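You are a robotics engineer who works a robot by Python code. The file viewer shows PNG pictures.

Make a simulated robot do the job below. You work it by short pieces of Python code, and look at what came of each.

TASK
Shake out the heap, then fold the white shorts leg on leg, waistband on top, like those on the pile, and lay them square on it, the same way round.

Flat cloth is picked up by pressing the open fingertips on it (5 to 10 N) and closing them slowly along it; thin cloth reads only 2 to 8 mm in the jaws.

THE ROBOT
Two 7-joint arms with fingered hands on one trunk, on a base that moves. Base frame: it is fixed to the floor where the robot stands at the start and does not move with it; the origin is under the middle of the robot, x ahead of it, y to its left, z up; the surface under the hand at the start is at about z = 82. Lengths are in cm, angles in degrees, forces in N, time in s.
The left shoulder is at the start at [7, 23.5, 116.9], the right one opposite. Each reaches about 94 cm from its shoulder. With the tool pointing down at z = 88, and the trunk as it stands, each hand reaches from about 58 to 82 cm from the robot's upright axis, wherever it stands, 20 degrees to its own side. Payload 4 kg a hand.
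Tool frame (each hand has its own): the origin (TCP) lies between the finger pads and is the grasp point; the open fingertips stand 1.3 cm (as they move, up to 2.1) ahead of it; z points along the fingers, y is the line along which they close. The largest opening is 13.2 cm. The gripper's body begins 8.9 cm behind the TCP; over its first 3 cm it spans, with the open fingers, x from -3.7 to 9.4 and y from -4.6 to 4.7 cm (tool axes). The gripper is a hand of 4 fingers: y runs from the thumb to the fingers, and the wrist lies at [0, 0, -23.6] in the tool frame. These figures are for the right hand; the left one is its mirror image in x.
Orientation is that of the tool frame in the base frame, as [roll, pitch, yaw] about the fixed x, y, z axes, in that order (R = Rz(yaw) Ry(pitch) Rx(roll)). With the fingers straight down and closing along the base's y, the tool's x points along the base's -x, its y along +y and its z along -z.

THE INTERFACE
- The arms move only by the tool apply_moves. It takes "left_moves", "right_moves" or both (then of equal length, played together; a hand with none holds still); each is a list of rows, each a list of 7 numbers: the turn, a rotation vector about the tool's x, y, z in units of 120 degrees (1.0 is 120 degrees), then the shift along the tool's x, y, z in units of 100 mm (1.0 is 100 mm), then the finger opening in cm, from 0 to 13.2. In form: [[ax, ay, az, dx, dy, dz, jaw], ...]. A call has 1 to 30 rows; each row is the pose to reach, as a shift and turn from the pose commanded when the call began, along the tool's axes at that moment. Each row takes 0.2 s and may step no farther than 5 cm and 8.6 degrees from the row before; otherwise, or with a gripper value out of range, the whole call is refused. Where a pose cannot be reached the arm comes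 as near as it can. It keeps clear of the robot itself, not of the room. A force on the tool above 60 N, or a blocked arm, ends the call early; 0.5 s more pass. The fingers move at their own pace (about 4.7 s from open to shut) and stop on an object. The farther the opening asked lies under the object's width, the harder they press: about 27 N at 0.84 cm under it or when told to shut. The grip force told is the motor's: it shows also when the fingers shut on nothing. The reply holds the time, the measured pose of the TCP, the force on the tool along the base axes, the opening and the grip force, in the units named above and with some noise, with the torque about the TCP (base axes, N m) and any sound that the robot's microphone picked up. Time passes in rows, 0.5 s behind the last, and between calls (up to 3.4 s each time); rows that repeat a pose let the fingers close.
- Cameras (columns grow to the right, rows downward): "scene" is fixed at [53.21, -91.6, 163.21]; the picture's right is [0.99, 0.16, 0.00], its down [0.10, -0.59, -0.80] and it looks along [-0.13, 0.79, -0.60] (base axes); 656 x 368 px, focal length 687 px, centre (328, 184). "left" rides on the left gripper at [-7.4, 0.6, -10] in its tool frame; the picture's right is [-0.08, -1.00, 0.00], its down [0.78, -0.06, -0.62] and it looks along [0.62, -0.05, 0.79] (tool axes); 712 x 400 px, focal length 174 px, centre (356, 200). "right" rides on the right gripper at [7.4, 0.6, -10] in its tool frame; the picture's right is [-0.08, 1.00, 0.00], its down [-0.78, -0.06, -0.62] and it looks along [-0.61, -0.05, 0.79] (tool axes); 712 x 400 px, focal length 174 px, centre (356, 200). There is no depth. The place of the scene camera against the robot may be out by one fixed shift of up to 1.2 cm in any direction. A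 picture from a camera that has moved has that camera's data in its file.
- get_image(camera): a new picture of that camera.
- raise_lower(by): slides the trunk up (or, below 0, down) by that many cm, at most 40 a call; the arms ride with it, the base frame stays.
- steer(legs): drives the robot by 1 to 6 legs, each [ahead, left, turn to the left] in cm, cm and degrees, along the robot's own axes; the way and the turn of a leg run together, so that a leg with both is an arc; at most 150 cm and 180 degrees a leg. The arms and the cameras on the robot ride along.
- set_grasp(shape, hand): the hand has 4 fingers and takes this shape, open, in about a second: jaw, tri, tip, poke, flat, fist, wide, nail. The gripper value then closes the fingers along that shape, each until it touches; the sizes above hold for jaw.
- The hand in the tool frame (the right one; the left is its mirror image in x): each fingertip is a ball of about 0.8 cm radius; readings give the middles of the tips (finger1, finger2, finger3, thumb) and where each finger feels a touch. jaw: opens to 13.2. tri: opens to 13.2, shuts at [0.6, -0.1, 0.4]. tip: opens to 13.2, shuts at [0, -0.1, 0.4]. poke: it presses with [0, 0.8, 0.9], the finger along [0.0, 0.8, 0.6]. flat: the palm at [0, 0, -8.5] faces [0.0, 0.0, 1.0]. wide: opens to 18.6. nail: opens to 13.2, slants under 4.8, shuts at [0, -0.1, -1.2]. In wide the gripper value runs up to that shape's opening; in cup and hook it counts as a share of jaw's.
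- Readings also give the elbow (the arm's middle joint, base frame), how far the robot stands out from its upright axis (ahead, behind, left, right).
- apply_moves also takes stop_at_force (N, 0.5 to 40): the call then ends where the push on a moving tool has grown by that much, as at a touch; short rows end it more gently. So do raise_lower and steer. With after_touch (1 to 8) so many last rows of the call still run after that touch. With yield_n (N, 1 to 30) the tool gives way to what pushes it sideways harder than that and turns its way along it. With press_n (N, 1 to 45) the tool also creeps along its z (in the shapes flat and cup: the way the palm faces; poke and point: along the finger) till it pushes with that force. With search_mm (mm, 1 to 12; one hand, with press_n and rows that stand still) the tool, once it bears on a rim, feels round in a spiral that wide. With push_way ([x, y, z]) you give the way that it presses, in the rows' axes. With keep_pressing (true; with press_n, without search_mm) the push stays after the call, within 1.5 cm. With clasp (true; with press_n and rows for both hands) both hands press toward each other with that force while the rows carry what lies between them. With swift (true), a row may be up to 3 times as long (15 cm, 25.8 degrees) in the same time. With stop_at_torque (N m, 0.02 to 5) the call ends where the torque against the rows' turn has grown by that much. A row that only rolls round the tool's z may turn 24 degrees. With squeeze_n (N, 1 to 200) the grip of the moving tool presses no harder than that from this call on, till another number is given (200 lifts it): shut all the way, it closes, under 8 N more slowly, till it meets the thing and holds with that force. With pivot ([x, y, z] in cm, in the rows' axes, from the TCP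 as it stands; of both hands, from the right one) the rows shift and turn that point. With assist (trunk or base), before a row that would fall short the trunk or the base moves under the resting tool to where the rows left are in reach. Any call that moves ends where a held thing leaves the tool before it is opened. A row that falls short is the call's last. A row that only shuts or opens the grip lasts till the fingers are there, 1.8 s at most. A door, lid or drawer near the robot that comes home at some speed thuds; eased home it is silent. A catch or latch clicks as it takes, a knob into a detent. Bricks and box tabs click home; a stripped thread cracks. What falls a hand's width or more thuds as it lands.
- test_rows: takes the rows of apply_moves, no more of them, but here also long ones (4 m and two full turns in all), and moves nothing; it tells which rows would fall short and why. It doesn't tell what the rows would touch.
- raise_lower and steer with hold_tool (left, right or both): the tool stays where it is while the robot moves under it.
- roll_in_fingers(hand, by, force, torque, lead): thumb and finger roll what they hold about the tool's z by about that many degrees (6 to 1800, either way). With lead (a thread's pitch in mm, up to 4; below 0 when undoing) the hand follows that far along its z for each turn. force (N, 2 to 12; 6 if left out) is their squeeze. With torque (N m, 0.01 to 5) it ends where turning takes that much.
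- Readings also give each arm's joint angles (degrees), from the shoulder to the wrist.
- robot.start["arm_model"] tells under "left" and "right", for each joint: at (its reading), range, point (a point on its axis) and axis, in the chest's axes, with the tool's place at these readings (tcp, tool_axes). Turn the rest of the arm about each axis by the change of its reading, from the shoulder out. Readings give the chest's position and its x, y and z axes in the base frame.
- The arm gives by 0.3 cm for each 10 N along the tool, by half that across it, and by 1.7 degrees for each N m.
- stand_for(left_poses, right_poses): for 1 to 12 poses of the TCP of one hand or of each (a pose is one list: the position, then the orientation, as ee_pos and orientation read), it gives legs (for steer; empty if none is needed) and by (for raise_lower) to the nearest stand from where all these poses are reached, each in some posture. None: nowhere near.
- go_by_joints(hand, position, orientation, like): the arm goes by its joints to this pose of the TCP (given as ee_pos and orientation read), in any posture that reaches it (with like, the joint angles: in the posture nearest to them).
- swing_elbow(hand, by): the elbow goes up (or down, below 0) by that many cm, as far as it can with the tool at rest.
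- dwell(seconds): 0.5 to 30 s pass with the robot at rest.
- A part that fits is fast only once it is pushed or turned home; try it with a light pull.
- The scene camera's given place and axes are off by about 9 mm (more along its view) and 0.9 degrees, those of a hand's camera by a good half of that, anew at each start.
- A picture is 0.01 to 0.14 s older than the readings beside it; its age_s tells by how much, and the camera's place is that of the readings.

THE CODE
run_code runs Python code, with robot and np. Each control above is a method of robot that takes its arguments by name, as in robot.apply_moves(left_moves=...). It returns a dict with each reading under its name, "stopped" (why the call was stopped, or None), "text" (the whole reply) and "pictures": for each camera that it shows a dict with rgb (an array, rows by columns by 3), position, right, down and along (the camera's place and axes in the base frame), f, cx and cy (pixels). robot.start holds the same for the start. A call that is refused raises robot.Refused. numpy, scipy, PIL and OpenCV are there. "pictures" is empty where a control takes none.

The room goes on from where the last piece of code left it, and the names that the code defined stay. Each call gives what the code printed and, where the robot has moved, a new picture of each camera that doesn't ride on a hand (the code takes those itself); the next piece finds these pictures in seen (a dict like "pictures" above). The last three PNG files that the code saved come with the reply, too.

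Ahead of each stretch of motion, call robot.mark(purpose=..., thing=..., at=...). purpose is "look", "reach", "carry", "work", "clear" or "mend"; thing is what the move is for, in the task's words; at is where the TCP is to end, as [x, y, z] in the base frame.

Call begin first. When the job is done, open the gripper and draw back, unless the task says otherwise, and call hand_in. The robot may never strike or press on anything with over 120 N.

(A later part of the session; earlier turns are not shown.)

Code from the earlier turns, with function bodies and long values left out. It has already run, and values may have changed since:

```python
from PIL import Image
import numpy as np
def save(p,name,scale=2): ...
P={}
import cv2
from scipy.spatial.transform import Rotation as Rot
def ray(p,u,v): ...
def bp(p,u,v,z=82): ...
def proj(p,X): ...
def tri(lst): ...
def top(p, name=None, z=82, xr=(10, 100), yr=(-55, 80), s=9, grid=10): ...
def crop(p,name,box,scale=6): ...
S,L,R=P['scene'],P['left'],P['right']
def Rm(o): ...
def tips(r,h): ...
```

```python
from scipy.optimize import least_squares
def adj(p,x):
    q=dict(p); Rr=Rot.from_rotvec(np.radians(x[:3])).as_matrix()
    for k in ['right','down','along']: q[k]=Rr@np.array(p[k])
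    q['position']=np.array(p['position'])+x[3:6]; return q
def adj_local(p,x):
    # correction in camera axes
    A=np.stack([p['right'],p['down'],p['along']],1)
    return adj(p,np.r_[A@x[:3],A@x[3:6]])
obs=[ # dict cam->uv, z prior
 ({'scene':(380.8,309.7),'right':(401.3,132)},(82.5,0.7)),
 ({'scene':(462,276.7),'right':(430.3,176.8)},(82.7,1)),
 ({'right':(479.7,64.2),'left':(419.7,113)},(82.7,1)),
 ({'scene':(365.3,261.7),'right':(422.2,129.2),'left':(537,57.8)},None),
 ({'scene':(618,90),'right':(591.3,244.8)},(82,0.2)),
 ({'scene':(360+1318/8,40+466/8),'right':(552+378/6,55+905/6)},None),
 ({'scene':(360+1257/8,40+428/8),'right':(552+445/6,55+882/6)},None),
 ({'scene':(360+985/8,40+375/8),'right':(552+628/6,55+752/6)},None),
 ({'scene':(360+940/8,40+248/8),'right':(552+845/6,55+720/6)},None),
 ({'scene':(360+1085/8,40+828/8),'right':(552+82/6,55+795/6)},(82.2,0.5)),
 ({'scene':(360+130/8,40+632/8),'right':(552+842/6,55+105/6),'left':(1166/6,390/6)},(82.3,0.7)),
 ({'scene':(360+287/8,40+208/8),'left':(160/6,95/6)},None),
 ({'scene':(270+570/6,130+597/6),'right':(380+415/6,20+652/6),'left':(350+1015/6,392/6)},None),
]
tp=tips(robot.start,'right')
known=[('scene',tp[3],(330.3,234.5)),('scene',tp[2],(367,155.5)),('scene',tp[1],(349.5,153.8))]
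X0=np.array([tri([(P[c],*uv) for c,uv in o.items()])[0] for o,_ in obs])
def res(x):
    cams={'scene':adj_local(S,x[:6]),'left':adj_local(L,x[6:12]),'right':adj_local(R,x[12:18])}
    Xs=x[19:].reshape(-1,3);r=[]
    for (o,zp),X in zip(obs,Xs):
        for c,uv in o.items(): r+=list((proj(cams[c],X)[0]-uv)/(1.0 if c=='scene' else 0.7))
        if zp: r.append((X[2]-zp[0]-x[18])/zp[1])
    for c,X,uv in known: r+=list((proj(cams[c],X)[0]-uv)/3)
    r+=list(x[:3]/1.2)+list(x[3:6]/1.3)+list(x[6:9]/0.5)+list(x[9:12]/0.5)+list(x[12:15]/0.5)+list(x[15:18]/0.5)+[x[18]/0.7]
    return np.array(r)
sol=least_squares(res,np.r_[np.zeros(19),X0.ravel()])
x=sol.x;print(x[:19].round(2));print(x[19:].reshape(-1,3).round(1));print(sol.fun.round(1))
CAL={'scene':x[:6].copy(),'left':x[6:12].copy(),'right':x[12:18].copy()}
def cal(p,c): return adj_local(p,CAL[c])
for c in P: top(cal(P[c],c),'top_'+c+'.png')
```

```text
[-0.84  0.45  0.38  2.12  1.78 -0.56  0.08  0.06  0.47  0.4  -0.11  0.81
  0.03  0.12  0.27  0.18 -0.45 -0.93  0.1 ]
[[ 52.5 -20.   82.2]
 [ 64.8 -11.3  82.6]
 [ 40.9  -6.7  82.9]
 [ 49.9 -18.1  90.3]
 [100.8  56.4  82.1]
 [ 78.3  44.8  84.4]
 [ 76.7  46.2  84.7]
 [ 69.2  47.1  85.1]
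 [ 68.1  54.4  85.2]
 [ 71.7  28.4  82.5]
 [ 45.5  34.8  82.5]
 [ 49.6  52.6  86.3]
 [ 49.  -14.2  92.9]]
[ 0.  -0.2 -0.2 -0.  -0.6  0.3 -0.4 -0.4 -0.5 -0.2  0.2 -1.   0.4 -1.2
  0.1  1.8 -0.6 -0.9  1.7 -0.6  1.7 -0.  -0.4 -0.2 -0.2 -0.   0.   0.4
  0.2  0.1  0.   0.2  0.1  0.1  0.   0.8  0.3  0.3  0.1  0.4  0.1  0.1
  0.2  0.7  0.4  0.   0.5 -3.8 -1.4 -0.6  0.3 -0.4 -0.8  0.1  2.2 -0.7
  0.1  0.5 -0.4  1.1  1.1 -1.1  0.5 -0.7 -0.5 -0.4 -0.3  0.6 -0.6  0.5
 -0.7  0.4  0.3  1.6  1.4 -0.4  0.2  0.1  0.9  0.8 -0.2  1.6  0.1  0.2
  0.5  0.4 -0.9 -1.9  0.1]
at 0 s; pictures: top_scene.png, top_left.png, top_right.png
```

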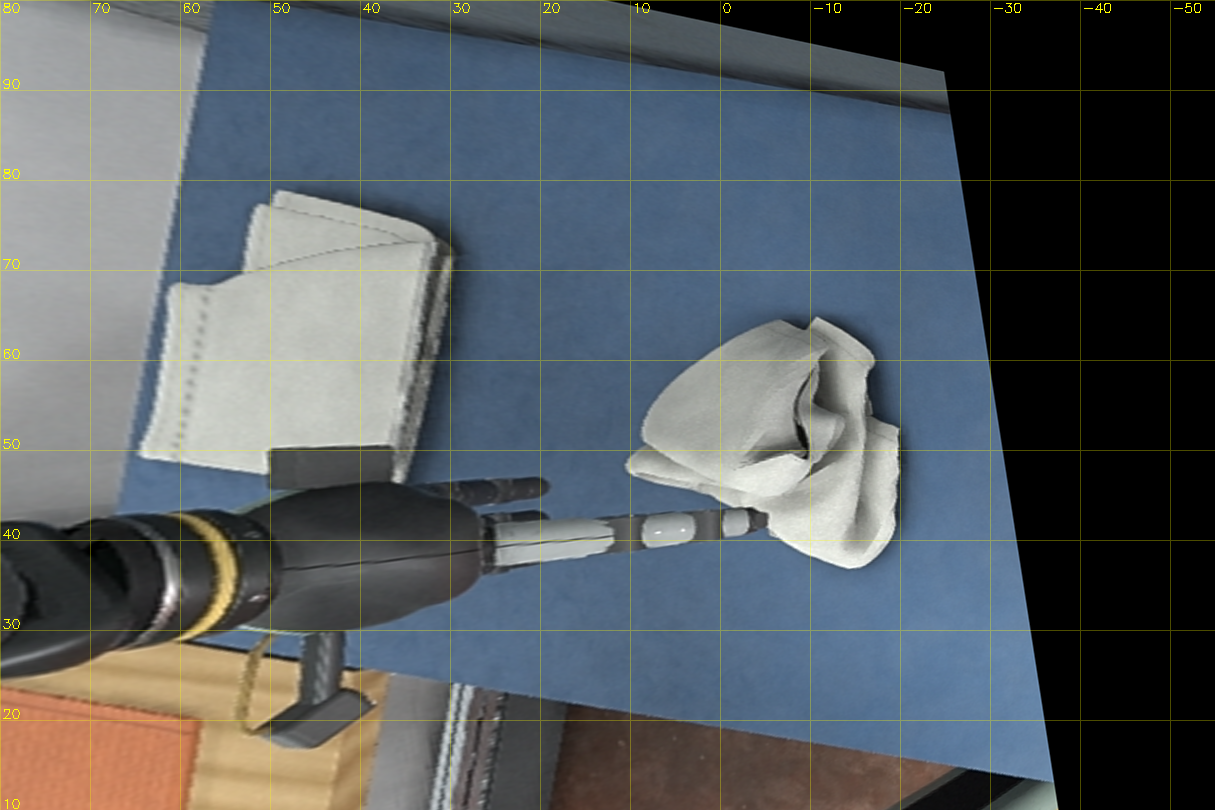

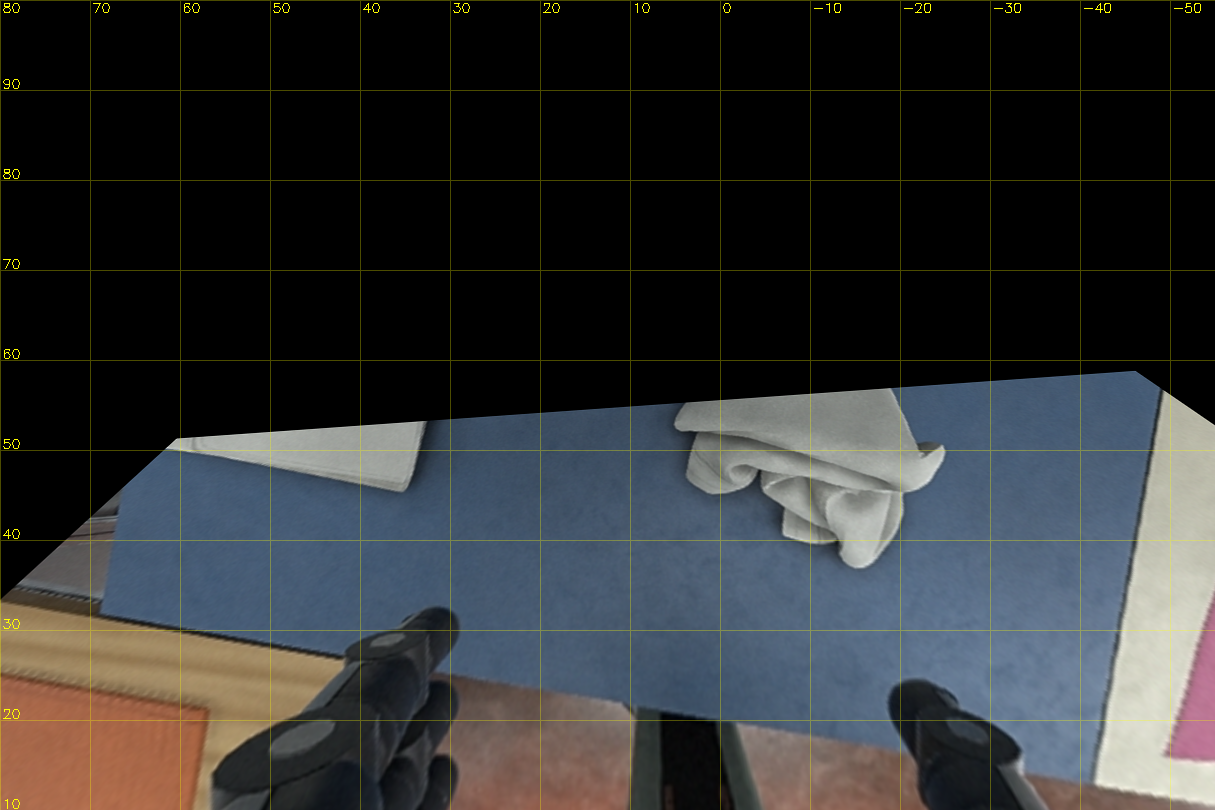

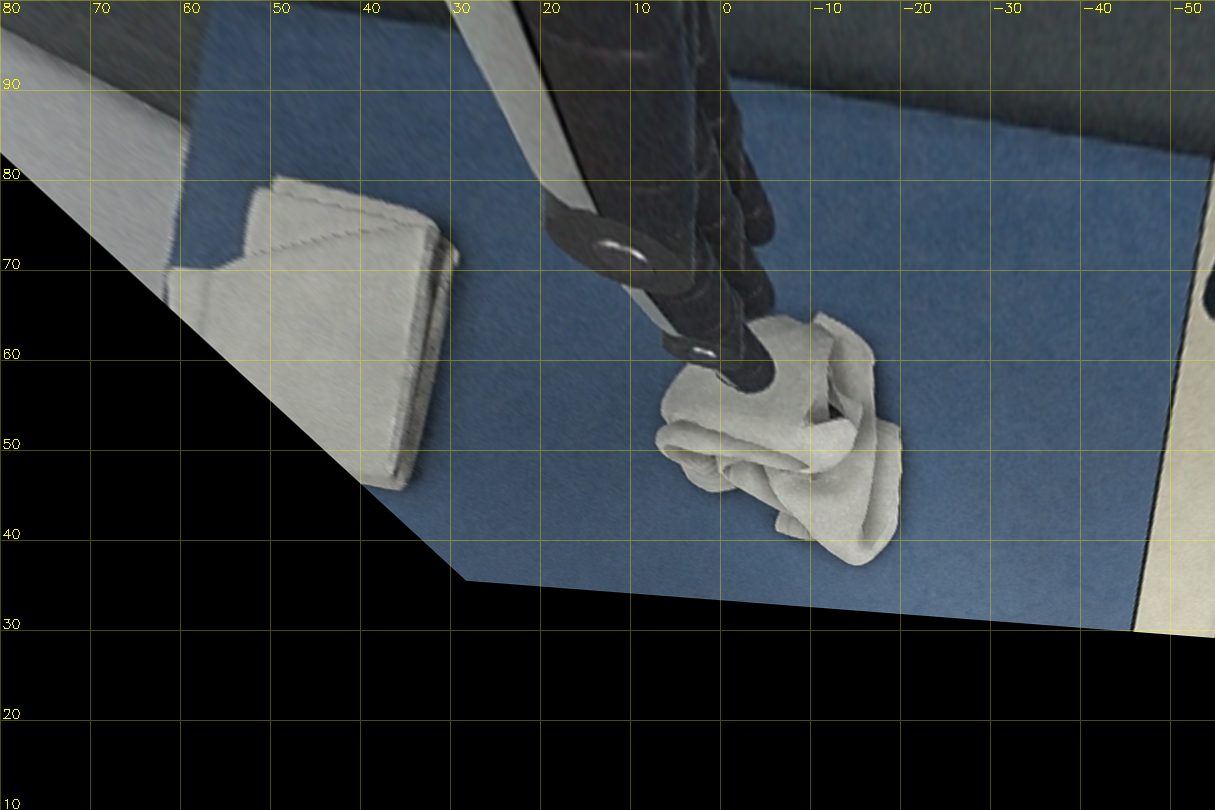

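```python
AM=robot.start['arm_model']
ST=dict(robot.start)
def fk(h,q,chest=None,full=False):
    m=AM[h];Rr=np.eye(3);t=np.zeros(3);pts=[]
    for i in range(7):
        a=np.array(m['axis'][i]);a=a/np.linalg.norm(a);p=np.array(m['point'][i])
        pts.append(Rr@p+t)
        th=np.radians(q[i]-m['at'][i]);K=np.array([[0,-a[2],a[1]],[a[2],0,-a[0]],[-a[1],a[0],0]])
        Ri=np.eye(3)+np.sin(th)*K+(1-np.cos(th))*K@K
        t=Rr@(p-Ri@p)+t;Rr=Rr@Ri
    pos=Rr@np.array(m['tcp'])+t;Ro=Rr@np.array(m['tool_axes']).T
    if chest is not None:
        cp,cR=chest;pos=cR@pos+cp;Ro=cR@Ro;pts=[cR@p+cp for p in pts]
    return (pos,Ro,np.array(pts)) if full else (pos,Ro)
def chest_of(r): return np.array(r['chest position']),np.array(r['chest axes']).T
def ik(h,pos,Ro,q0,chest,margin=3,w=0.002):
    rg=np.array(AM[h]['range']);lo=rg[:,0]+margin;hi=rg[:,1]-margin
    q0=np.clip(q0,lo+1e-3,hi-1e-3)
    def f(q):
        p,Rq=fk(h,q,chest);return np.r_[p-pos,Rot.from_matrix(Rq@Ro.T).as_rotvec()*30,w*(q-q0)]
    s=least_squares(f,q0,bounds=(lo,hi),max_nfev=60);return s.x,np.linalg.norm(s.fun[:6])
def Rdown(phi,tilt=0,tdir=0):
    # fingers down; phi = base heading of tool +y (thumb->fingers); tilt leans the finger direction toward heading tdir
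    y=np.array([np.cos(np.radians(phi)),np.sin(np.radians(phi)),0]);z=np.array([0,0,-1.]);x=np.cross(y,z)
    R0=np.stack([x,y,z],1)
    d=np.array([np.cos(np.radians(tdir)),np.sin(np.radians(tdir)),0]);ax=np.cross(z,d)
    return Rot.from_rotvec(ax*np.radians(tilt)).as_matrix()@R0
for h in ['left','right']:
    p,Rq=fk(h,ST[h+'_joint angles'],chest_of(ST));print(p.round(1),Rot.from_matrix(Rq).as_euler('xyz',degrees=True).round(1))
cp,cR=chest_of(ST)
for up in [0,15,28]:
  for h,y in [('left',3),('right',-7),('left',20),('right',-25)]:
    out=[]
    for xx in [32,40,48,56,64,72,80]:
        q,e=ik(h,np.array([xx,y,83.]),Rdown(90),np.array(ST[h+'_joint angles']),(cp+[0,0,up],cR))
        out.append(round(e,1))
    print(up,h,y,out)
```

```text
[ 40.1   6.5 112. ] [ 1.796e+02 -1.000e-01  1.800e+02]
[ 46.8 -30.4 113.6] [-179.8    0.3 -179.9]
0 left 3 [np.float64(0.0), np.float64(0.0), np.float64(0.0), np.float64(0.0), np.float64(0.0), np.float64(1.8), np.float64(7.1)]
0 right -7 [np.float64(7.1), np.float64(7.2), np.float64(8.7), np.float64(11.1), np.float64(14.5), np.float64(18.5), np.float64(23.0)]
0 left 20 [np.float64(1.2), np.float64(0.0), np.float64(0.0), np.float64(0.0), np.float64(0.0), np.float64(0.0), np.float64(5.2)]
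0 right -25 [np.float64(1.6), np.float64(0.0), np.float64(0.0), np.float64(1.7), np.float64(6.0), np.float64(10.9), np.float64(16.2)]
15 left 3 [np.float64(0.0), np.float64(0.0), np.float64(0.0), np.float64(0.0), np.float64(0.0), np.float64(3.7), np.float64(9.1)]
15 right -7 [np.float64(14.3), np.float64(14.6), np.float64(15.9), np.float64(18.2), np.float64(21.2), np.float64(25.0), np.float64(29.3)]
15 left 20 [np.float64(0.0), np.float64(0.0), np.float64(0.0), np.float64(0.0), np.float64(0.0), np.float64(1.4), np.float64(7.0)]
15 right -25 [np.float64(4.4), np.float64(4.9), np.float64(6.8), np.float64(9.7), np.float64(13.5), np.float64(17.9), np.float64(22.8)]
28 left 3 [np.float64(0.0), np.float64(0.0), np.float64(0.0), np.float64(0.0), np.float64(2.4), np.float64(7.6), np.float64(13.0)]
28 right -7 [np.float64(23.5), np.float64(23.8), np.float64(25.0), np.float64(27.0), np.float64(29.7), np.float64(33.1), np.float64(37.0)]
28 left 20 [np.float64(0.0), np.float64(0.0), np.float64(0.0), np.float64(0.0), np.float64(0.0), np.float64(5.2), np.float64(10.8)]
28 right -25 [np.float64(15.6), np.float64(16.0), np.float64(17.4), np.float64(19.8), np.float64(22.9), np.float64(26.8), np.float64(31.1)]
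at 0 s; pictures: none, as the robot has not moved
```

```python
rng=np.random.default_rng(0)
def iks(h,pos,Ro,chest,n=30):
    rg=np.array(AM[h]['range']);out=[]
    for i in range(n):
        q0=rng.uniform(rg[:,0]*0.8+rg[:,1]*0.2,rg[:,0]*0.2+rg[:,1]*0.8)
        q,e=ik(h,np.array(pos,float),Ro,q0,chest)
        if e<0.3:
            mg=np.min(np.minimum(q-rg[:,0],rg[:,1]-q));out.append((mg,q))
    out.sort(key=lambda a:-a[0]);return out
np.set_printoptions(suppress=True,linewidth=160,precision=1)
for up in [0,12]:
  for h,pos,phi in [('right',[41,-7,83],90),('right',[45,-25,83],0),('right',[75,-25,83],0),('right',[55,-25,130],0),('left',[48,3,83],90),('left',[45,12,83],0)]:
    ch=(cp+[0,0,up],cR)
    o=iks(h,pos,Rdown(phi),ch,14)
    print(up,h,pos,phi,len(o))
    for mg,q in o[:3]: print('   ',round(mg),q.round(0),'elbow',fk(h,q,ch,True)[2][3].round(0))
```

```text
0 right [41, -7, 83] 90 6
    23 [ 114.   17. -123.  121.  -57.    7.   99.] elbow [ 39. -31. 129.]
    3 [  94.   24. -100.  118.  -81.   -0.   94.] elbow [ 40. -35. 119.]
    3 [  94.   24. -100.  118.  -81.   -0.   94.] elbow [ 40. -35. 119.]
0 right [45, -25, 83] 0 3
    8 [ 102.   51. -111.  119.  -76.    2.  157.] elbow [ 31. -49. 121.]
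    3 [  96.   52. -103.  118.  -81.   -0.  156.] elbow [ 31. -49. 119.]
    3 [  96.   52. -103.  118.  -81.   -0.  156.] elbow [ 31. -49. 119.]
0 right [75, -25, 83] 0 6
    18 [ 67.   4.   6.  29. -34. -97.  28.] elbow [ 40. -26. 106.]
    16 [ 64.   2.   5.  34. -23. -99.  18.] elbow [ 40. -25. 105.]
    15 [  62.    1.   -1.   38.    8. -100.   -8.] elbow [ 39. -24. 104.]
0 right [55, -25, 130] 0 0
0 left [48, 3, 83] 90 0
0 left [45, 12, 83] 0 0
12 right [41, -7, 83] 90 5
    11 [  82.   22. -108.  109.  -73.  -14.   86.] elbow [ 40. -34. 123.]
    3 [ 74.  24. -97. 107. -81. -18.  83.] elbow [ 39. -35. 119.]
    3 [ 74.  24. -97. 107. -81. -18.  83.] elbow [ 39. -35. 119.]
12 right [45, -25, 83] 0 3
    15 [  83.   49. -108.  109.  -69.  -12.  149.] elbow [ 32. -48. 125.]
    3 [ 66.  50. -85. 107. -81. -18. 145.] elbow [ 30. -48. 119.]
    3 [ 66.  50. -86. 107. -81. -18. 145.] elbow [ 30. -48. 119.]
12 right [75, -25, 83] 0 0
12 right [55, -25, 130] 0 2
    3 [ 151.   17. -144.   79.  -81.   60.  127.] elbow [ 26. -32. 157.]
    3 [ 151.   17. -144.   79.  -81.   60.  127.] elbow [ 26. -32. 157.]
12 left [48, 3, 83] 90 10
    20 [  96.    7. -127.   94.  -54.    4.  -94.] elbow [ 42.  25. 131.]
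    18 [  87.   12. -113.   92.  -66.   -4. -100.] elbow [ 41.  28. 126.]
    3 [  74.   15.  -94.   88.  -81.  -15. -107.] elbow [ 40.  29. 119.]
12 left [45, 12, 83] 0 7
    8 [  78.   30. -101.  104.  -76.  -14.  163.] elbow [ 38.  38. 122.]
    3 [ 72.  30. -94. 103. -81. -18. 162.] elbow [ 37.  38. 119.]
    3 [ 72.  30. -94. 103. -81. -18. 162.] elbow [ 37.  38. 119.]
at 0 s; pictures: none, as the robot has not moved
```

```python
import time
QD=np.array([25,15,0,75,0,-90,0.]);QU=np.array([110,20,-125,100,-55,10,0.])
def ikm(h,pos,Ro,q0,chest,n=40,freeyaw=False):
    # damped LS with joint-limit centring
    rg=np.array(AM[h]['range']);lo=rg[:,0]+2;hi=rg[:,1]-2
    def f(q):
        p,Rq=fk(h,q,chest)
        e=np.cross(Rq[:,2],Ro[:,2]) if freeyaw else Rot.from_matrix(Rq@Ro.T).as_rotvec()
        m=np.minimum(q-rg[:,0],rg[:,1]-q)
        return np.r_[p-pos,e*30,0.01*np.maximum(0,20-m),0.001*(q-q0)]
    s=least_squares(f,np.clip(q0,lo+.01,hi-.01),bounds=(lo,hi),max_nfev=n);q=s.x
    return q,np.linalg.norm(s.fun[:6]),np.min(np.minimum(q-rg[:,0],rg[:,1]-q))
t=time.time()
for nm,q0 in [('down',QD),('up',QU)]:
  for up in [0,12,24]:
    for y in [-35,-10,15]:
        out=[]
        for xx in [30,38,46,54,62,70,78]:
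            q,e,m=ikm('right',np.array([xx,y,83.]),Rdown(0),q0,(cp+[0,0,up],cR),freeyaw=True)
            out.append('%3d'%m if e<0.4 else '  x')
        print(nm,up,y,' '.join(out))
print(time.time()-t)
```

```text
down 0 -35   x   x   x   x   x   5   x
down 0 -10   x   x   x   x   x   6   x
down 0 15   x   x   x   x   x   x   x
down 12 -35   2   x   x   4  10  22   x
down 12 -10   x   x   x   4  11  15   x
down 12 15   2   4   4   x   x   x   x
down 24 -35  13  19  19  22  29   x   x
down 24 -10  20  19  19  18  17   x   x
down 24 15  14   9   4   x   x   x   x
up 0 -35   x   9  14  17  17  13   x
up 0 -10   2  15  22  21  19  12   x
up 0 15   5   8   7   2   x   x   x
up 12 -35  12  19  19  19  19   2   x
up 12 -10  14  19  19  19  19   x   x
up 12 15   4   6   5   x   x   x   x
up 24 -35  19  19  19  19  19   x   x
up 24 -10  19  19  19  19  19   x   x
up 24 15   6   6   2   x   x   x   x
4.456374406814575
at 0 s; pictures: none, as the robot has not moved
```

```python
from scipy.interpolate import CubicSpline, PchipInterpolator
from scipy.spatial.transform import Slerp, RotationSpline
JAW={'left':13.2,'right':13.2}
LOG=[]
def pose(h): return np.array(ST[h+'_ee_pos'],float),Rm(ST[h+'_orientation'])
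def eul(Ro): return Rot.from_matrix(Ro).as_euler('xyz',degrees=True)
def upd(r,show=True):
    global ST
    ST=dict(ST);ST.update({k:v for k,v in r.items() if k!='pictures'});LOG.append({k:v for k,v in r.items() if k!='pictures'})
    if show:
        print('t',r.get('time_s'),'stopped',r.get('stopped'))
        for h in ['left','right']:
            print(' ',h,ST[h+'_ee_pos'],ST[h+'_orientation'],'F',ST[h+'_force'],'w',ST[h+'_gripper_width'],'g',ST[h+'_finger_force'],'q',ST[h+'_joint angles'])
        known=('time_s','left_','right_','trunk','stands','chest')
        for l in r['text'].split('\n'):
            if l.strip() and (not l.startswith(known) or 'touch' in l): print('  >',l)
    return r
def curve(h,wps):
    p0,R0=pose(h);W=[(p0,R0,JAW[h])]+[(np.array(p,float),Rr,j) for p,Rr,j in wps]
    d=[max(np.linalg.norm(b[0]-a[0]),np.degrees(Rot.from_matrix(a[1].T@b[1]).magnitude())*0.55,0.05) for a,b in zip(W[:-1],W[1:])]
    return W,np.r_[0,np.cumsum(d)]
def sample(W,s,u):
    s=s/s[-1]
    Pp=PchipInterpolator(s,np.array([w[0] for w in W]))(u)
    Rs=Slerp(s,Rot.from_matrix(np.array([w[1] for w in W])))(np.clip(u,0,1)).as_matrix()
    J=np.interp(u,s,[w[2] for w in W]);return list(zip(Pp,Rs,J))
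def ease(n,k=3):
    v=np.ones(n)
    for i in range(min(k,n//2)): v[i]=v[n-1-i]=(i+1)/(k+1)
    return np.cumsum(v)/v.sum()
def to_rows(h,seq):
    p0,R0=pose(h)
    return [[float(a) for a in np.r_[np.degrees(Rot.from_matrix(R0.T@Rr).as_rotvec())/120,R0.T@(np.array(p)-p0)/10,np.clip(j,0,13.2)]] for p,Rr,j in seq]
def steps(h,seq):
    p0,R0=pose(h);a=b=0
    for p,Rr,j in seq:
        a=max(a,np.linalg.norm(p-p0));b=max(b,np.degrees(Rot.from_matrix(R0.T@Rr).magnitude()));p0,R0=p,Rr
    return a,b
def plan(left=None,right=None,v=3.5,w=7.5,nmin=2,sync=False):
    C={h:curve(h,x) for h,x in [('left',left),('right',right)] if x}
    if sync and len(C)==2:
        s=np.r_[0,np.cumsum(np.maximum(np.diff(C['left'][1]),np.diff(C['right'][1])))];C={h:(C[h][0],s) for h in C}
    for n in range(nmin,80):
        out={h:sample(W,s,ease(n)) for h,(W,s) in C.items()}
        if all(steps(h,out[h])[0]<=v and steps(h,out[h])[1]<=w for h in out): break
    return out
def test(pl):
    r=robot.test_rows(**{h+'_moves':to_rows(h,pl[h]) for h in pl});print(len(list(pl.values())[0]),'rows:',r['text'])
def run(pl,show=True,**kw):
    r=robot.apply_moves(**{h+'_moves':to_rows(h,pl[h]) for h in pl},**kw)
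    for h in pl: JAW[h]=float(pl[h][-1][2])
    return upd(r,show)
def pics(cams=('scene','left','right')):
    return {c:cal(robot.get_image(camera=c)['pictures'][c],c) for c in cams}
pl=plan(left=[([47,5,96],Rdown(143),7)],nmin=12)
test(pl)
for up in [0,12,20]:
  for pos,tilt in [([50,-17,130],0),([50,-17,130],40),([70,-17,128],40),([34,-25,84],0),([34,-25,84],30)]:
    q,e,m=ikm('right',np.array(pos,float),Rdown(180,tilt,0),QU,(cp+[0,0,up],cR));print(up,pos,tilt,q.round(0),round(e,1),round(m))
print(ikm('right',np.array([42,-22,103.]),Rdown(90),QU,(cp,cR)))
print(ikm('right',np.array([42,-14,103.]),Rdown(90),QU,(cp,cR)))
```

```text
12 rows: every row is in reach
left fingertips at the last pose, as now bent (base frame): [[42.4, 11.4, 95.5], [41.0, 9.5, 95.5], [39.6, 7.7, 95.5], [53.0, 0.5, 95.7]]
0 [50, -17, 130] 0 [ 165.    7. -145.   79.  -82.   75.  -50.] 2.9 2
0 [50, -17, 130] 40 [ 166.   34. -113.  112.  -78.   27.  -16.] 0.0 4
0 [70, -17, 128] 40 [ 148.   19. -127.   76.  -64.   24.  -32.] 0.0 20
0 [34, -25, 84] 0 [ 119.   54. -129.  142.  -68.   -1.   -8.] 0.0 2
0 [34, -25, 84] 30 [ 58.  67. -73. 142. -82. -40. -21.] 8.2 2
12 [50, -17, 130] 0 [ 156.   17. -136.   93.  -73.   60.  -31.] 0.0 11
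12 [50, -17, 130] 40 [ 158.   39. -114.  130.  -72.   13.   -2.] 0.0 12
12 [70, -17, 128] 40 [ 139.   27. -122.   92.  -61.    7.  -25.] 0.0 23
12 [34, -25, 84] 0 [  94.   53. -127.  130.  -62.  -19.  -18.] 0.0 14
12 [34, -25, 84] 30 [  70.   72. -127.  142.  -10.  -66.  -70.] 0.1 2
20 [50, -17, 130] 0 [ 148.   24. -131.  103.  -68.   48.  -21.] 0.0 16
20 [50, -17, 130] 40 [ 152.   38. -120.  138.  -67.    1.    5.] 0.0 6
20 [70, -17, 128] 40 [ 130.   30. -121.   98.  -59.   -4.  -23.] 0.0 25
20 [34, -25, 84] 0 [  82.   50. -127.  120.  -53.  -25.  -26.] 0.0 20
20 [34, -25, 84] 30 [  55.   64. -128.  129.   21.  -61.  -93.] 0.0 15
(array([ 148.9,   40.5, -130.1,  125.9,  -67.8,   35.6,   76.9]), np.float64(0.0007909725989886762), np.float64(16.189366212800664))
(array([ 143. ,   30.7, -121.1,  123.6,  -64.3,   36.4,   88.8]), np.float64(0.00030129698325588697), np.float64(19.660640093814393))
at 0 s; pictures: scene
```

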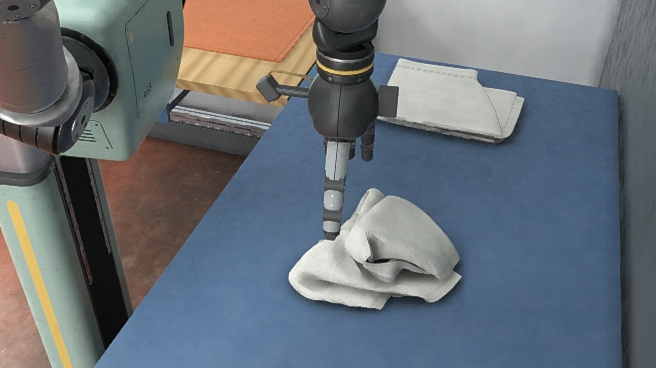

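```python
robot.mark(purpose='reach',thing='left waistband corner of the white shorts',at=[48,3,83.5])
pl=plan(left=[([46,6,96],Rdown(143),6.5)],nmin=12)
run(pl);print(ST['left_fingertips'])
P1=pics();save(P1['left'],'left.png');top(P1['left'],'top_left.png',z=83,xr=(30,65),yr=(-22,18),s=25,grid=5)
```

```text
t 3.5 stopped None
  left [45.88, 6.08, 96.0] [179.9, 0.0, -127.2] F [0.3, -0.1, 0.2] w 6.46 g 0.0 q [125.4, 19.2, -113.8, 112.9, -66.7, 26.3, -35.1]
  right [47.22, -30.49, 113.35] [-179.9, 0.0, -179.8] F [0.0, -0.1, 0.2] w 13.18 g 0.2 q [-20.7, 143.3, 39.0, 104.3, -80.4, 48.0, 46.8]
  > left joints allow a turn about the tool's z of: [140.0, -210.0]
  > robot x, y, heading: [0.34, 0.14, -0.1]
[[-2.28, 4.03, 0.43], [-0.01, 3.96, 0.43], [2.27, 3.96, 0.52], [-0.08, -4.2, 0.32]]
at 4 s; pictures: scene, left.png, top_left.png
```

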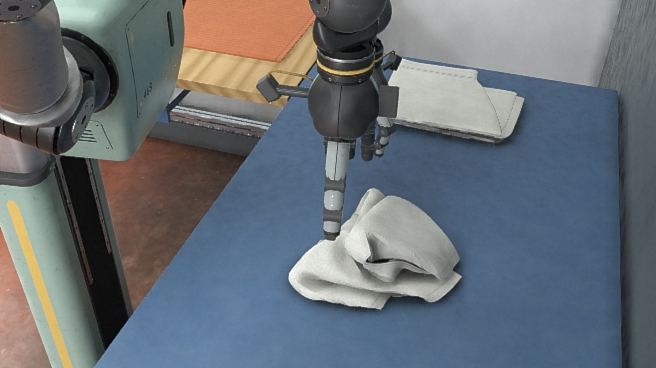

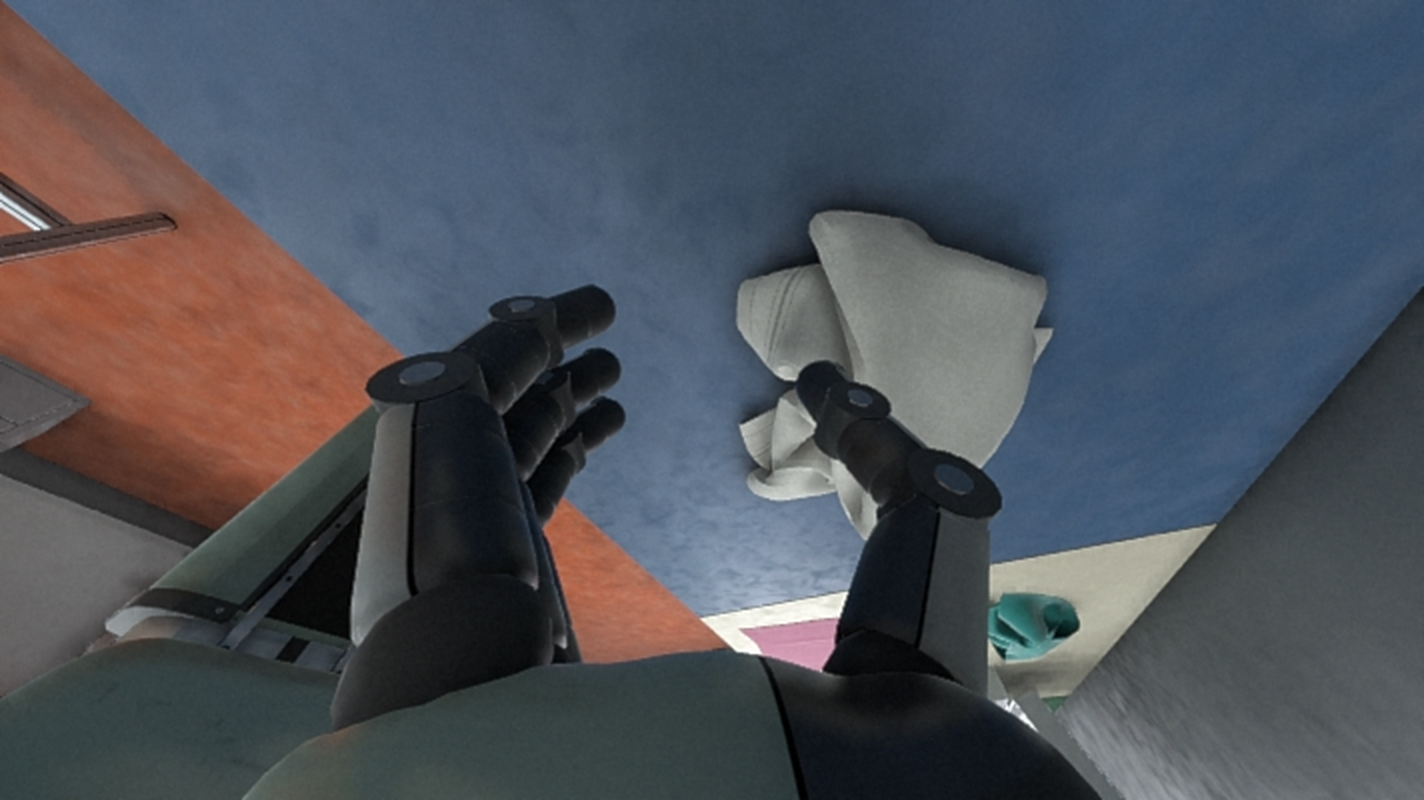

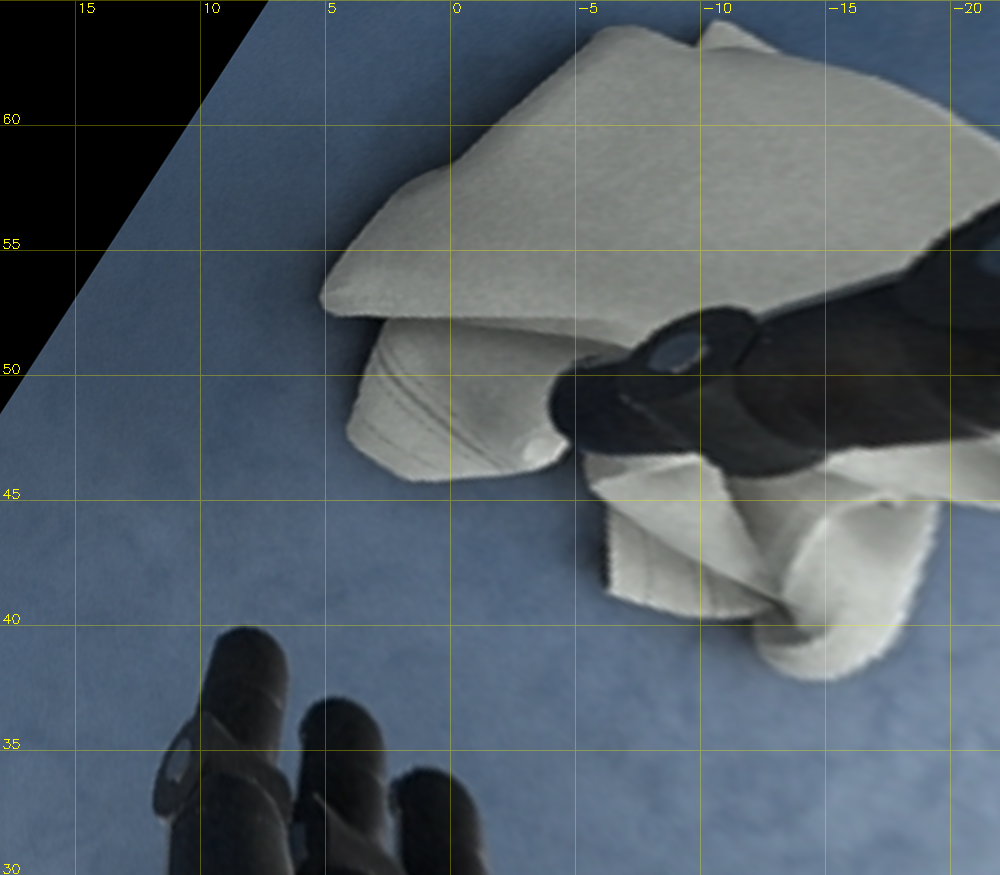

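```python
def avg(c,n=6):
    ps=[robot.get_image(camera=c)['pictures'][c] for i in range(n)]
    p=dict(ps[-1]);p['rgb']=np.mean([np.asarray(q['rgb'],float) for q in ps],0)
    for k in ['position','right','down','along']: p[k]=np.mean([q[k] for q in ps],0)
    return cal(p,c)
def enh(p,name,box,scale=8,lo=60,hi=230):
    a=np.asarray(p['rgb'],np.float32)[box[1]:box[3],box[0]:box[2]]
    a=cv2.resize(a,None,fx=scale,fy=scale,interpolation=cv2.INTER_CUBIC)
    b=cv2.GaussianBlur(a,(0,0),scale*1.5);a=a+0.8*(a-b)
    Image.fromarray(np.clip((a-lo)/(hi-lo)*255,0,255).astype(np.uint8)).save(name)
L1=avg('left');enh(L1,'a.png',(355,95,475,260),7,30,200)
R1=avg('right');enh(R1,'b.png',(440,45,540,140),11,40,210)
S1=avg('scene');enh(S1,'c.png',(280,175,470,320),7,60,255)
```

```text
at 4 s; pictures: a.png, b.png, c.png
```

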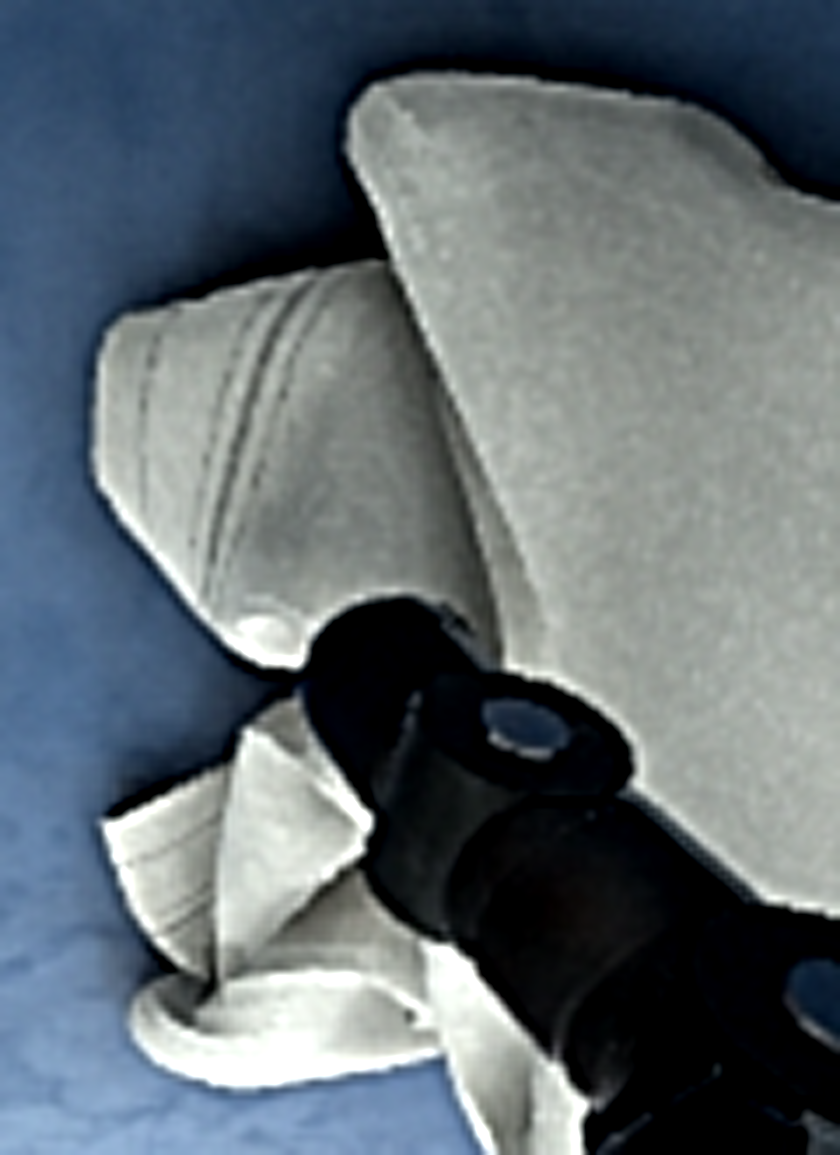

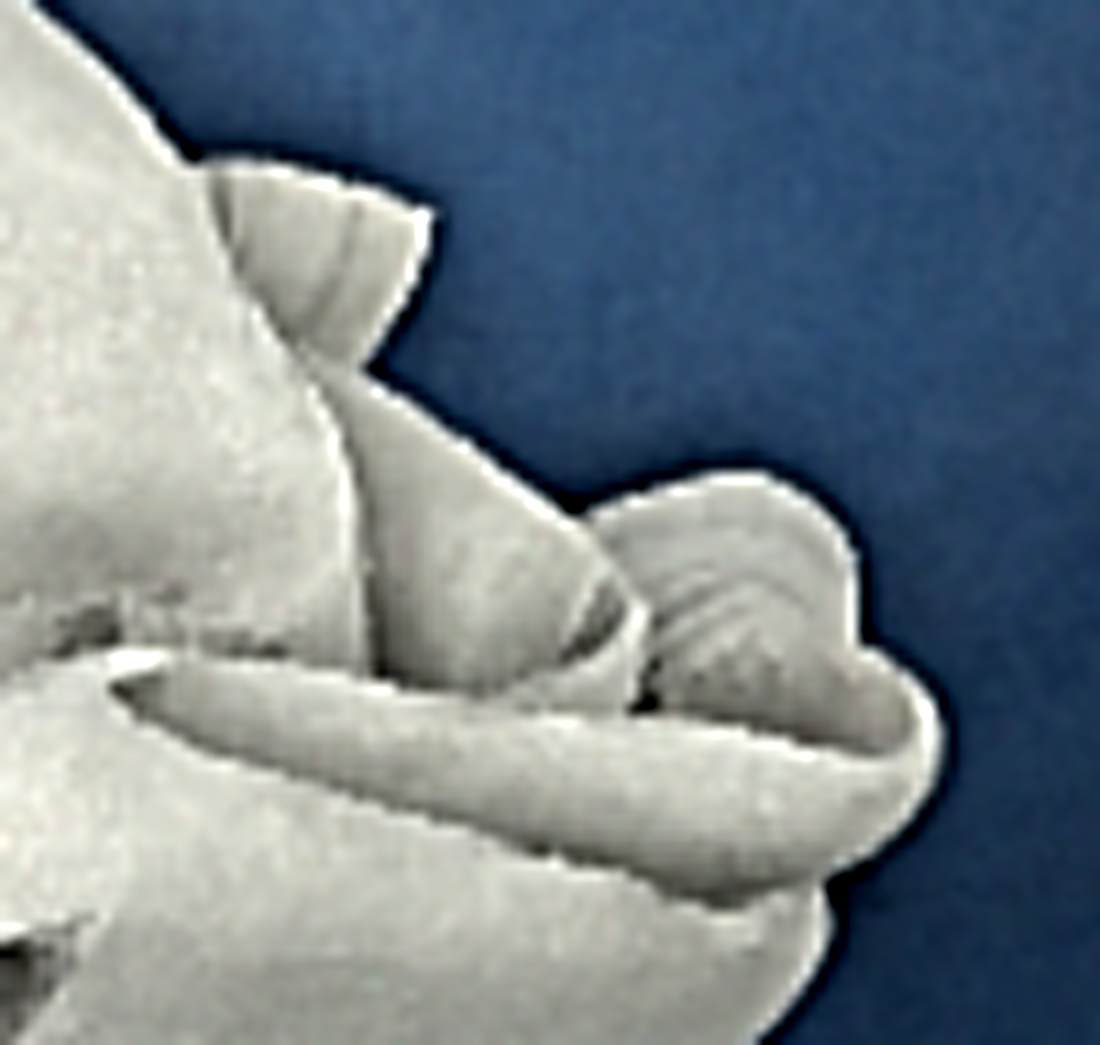

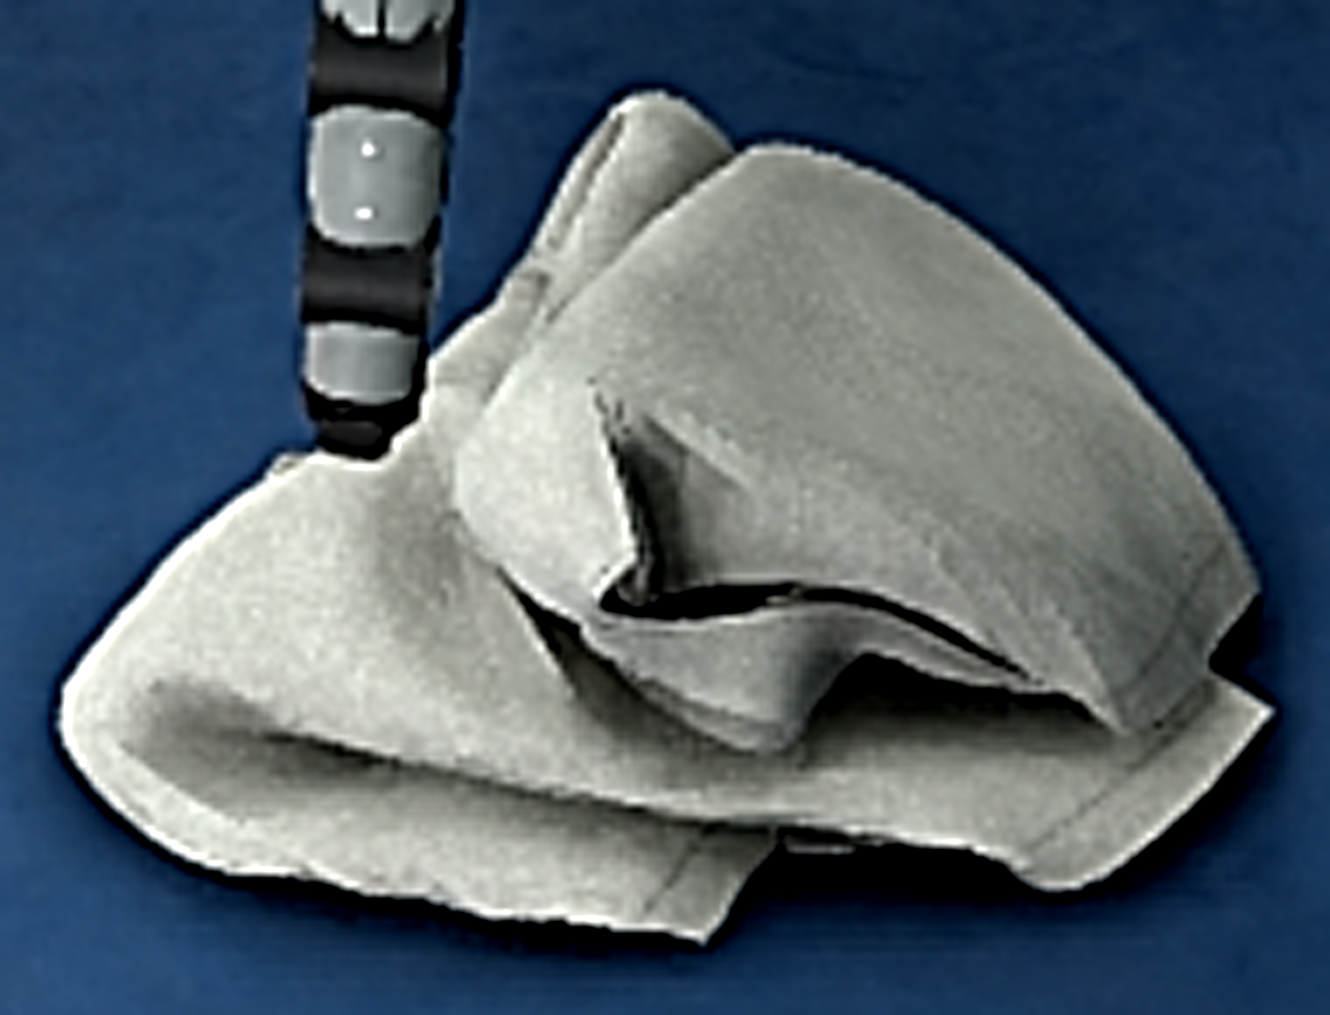

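```python
print('C',tri([(cal(R,'right'),479.7,64.2),(cal(L,'left'),419.7,113),(L1,355+104/7,95+820/7)]))
robot.mark(purpose='clear',thing='room for the right hand at the heap',at=[46,20,104])
pl=plan(left=[([46,20,104],Rdown(180),6.5)],nmin=6)
run(pl,False)
robot.mark(purpose='reach',thing='waistband corner of the white shorts',at=[41.5,-7.5,83.5])
q,e,m=ikm('right',np.array([41,-10,100.]),Rdown(90),QU,chest_of(ST));print(q,e,m)
r=upd(robot.go_by_joints(hand='right',position=[41,-10,100],orientation=[float(a) for a in eul(Rdown(90))],like=[float(a) for a in q]))
R2=avg('right');L2=avg('left');save(R2,'right.png');save(L2,'left.png')
```

```text
C (array([41. , -6.6, 82.7]), array([0.1, 0.3, 0.2]))
[ 135.5   26.6 -115.3  124.5  -64.3   31.3   96. ] 0.00042561253862628514 19.49781855693155
t 12.7 stopped None
  left [45.93, 20.07, 104.03] [-179.9, -0.2, -89.9] F [-0.3, -0.2, 0.7] w 6.48 g 0.1 q [142.2, 37.0, -123.7, 117.3, -72.5, 35.7, -16.4]
  right [40.96, -9.99, 99.95] [-179.9, -0.2, 180.0] F [-0.2, 0.0, -0.1] w 13.18 g 0.1 q [133.9, 27.3, -112.8, 124.8, -66.7, 31.0, 96.1]
  > robot x, y, heading: [0.34, 0.14, -0.1]
at 13 s; pictures: scene, right.png, left.png
```

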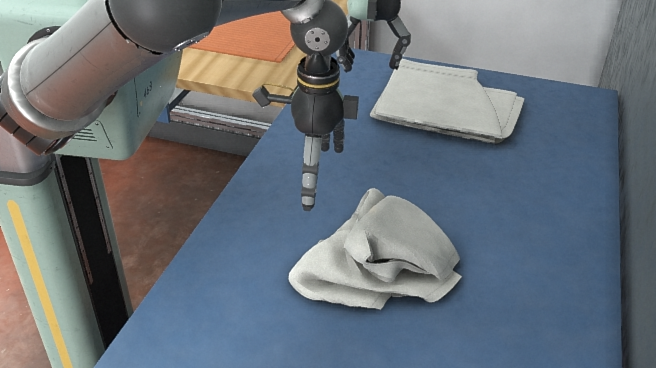

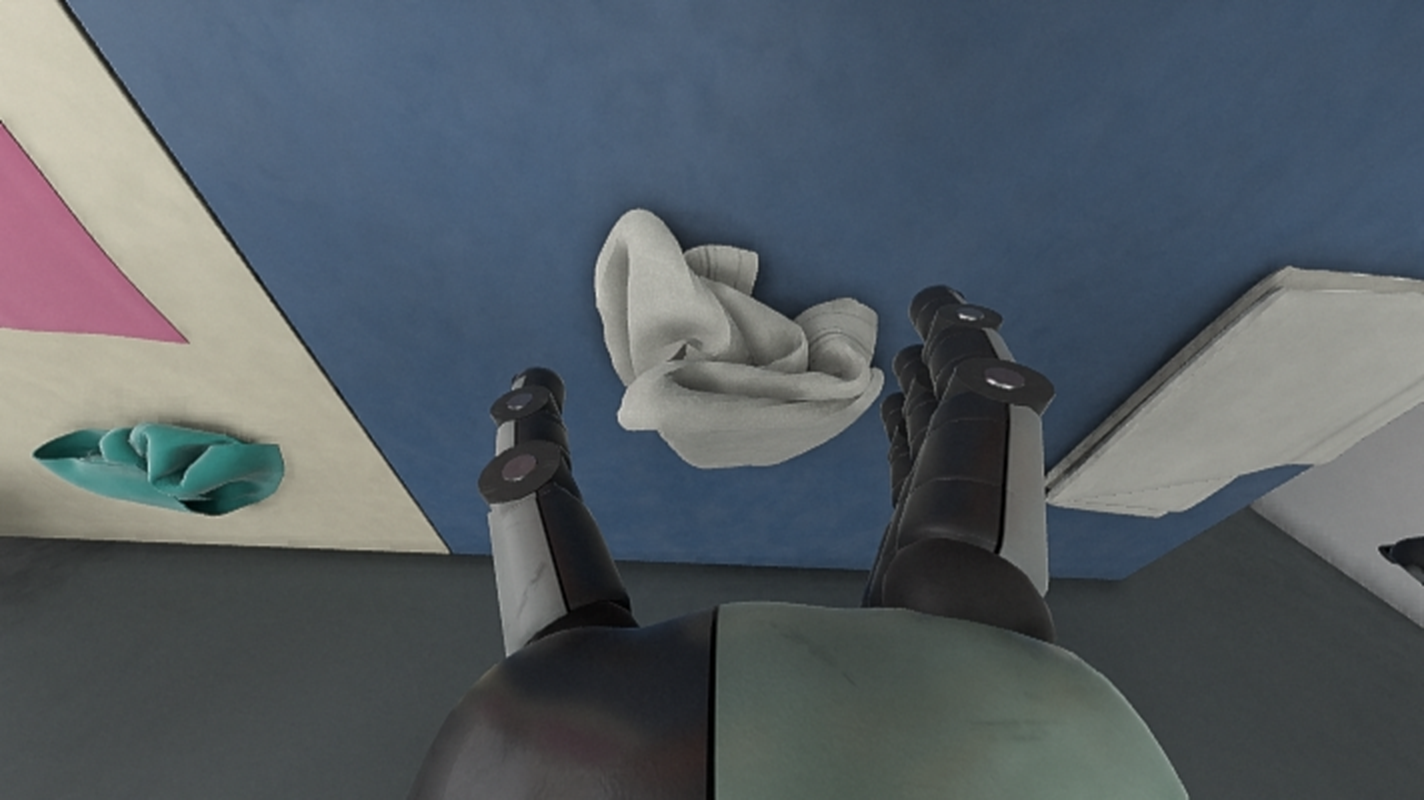

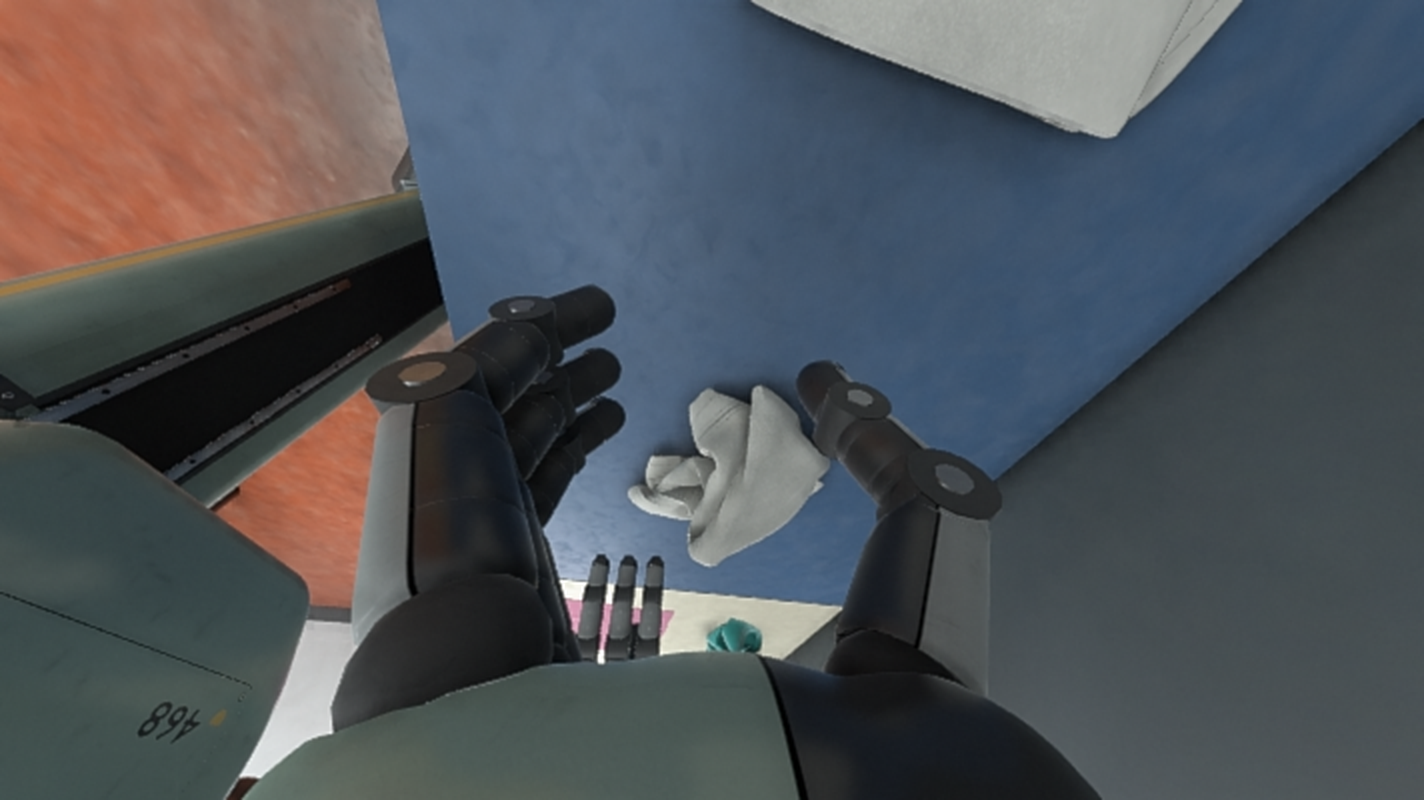

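```python
S2=avg('scene')
enh(R2,'a.png',(295,95,445,200),8,40,210)
top(R2,'b.png',z=82.6,xr=(33,53),yr=(-22,6),s=40,grid=2)
enh(L2,'c.png',(305,185,405,275),11,30,200)
```

```text
at 13 s; pictures: a.png, b.png, c.png
```

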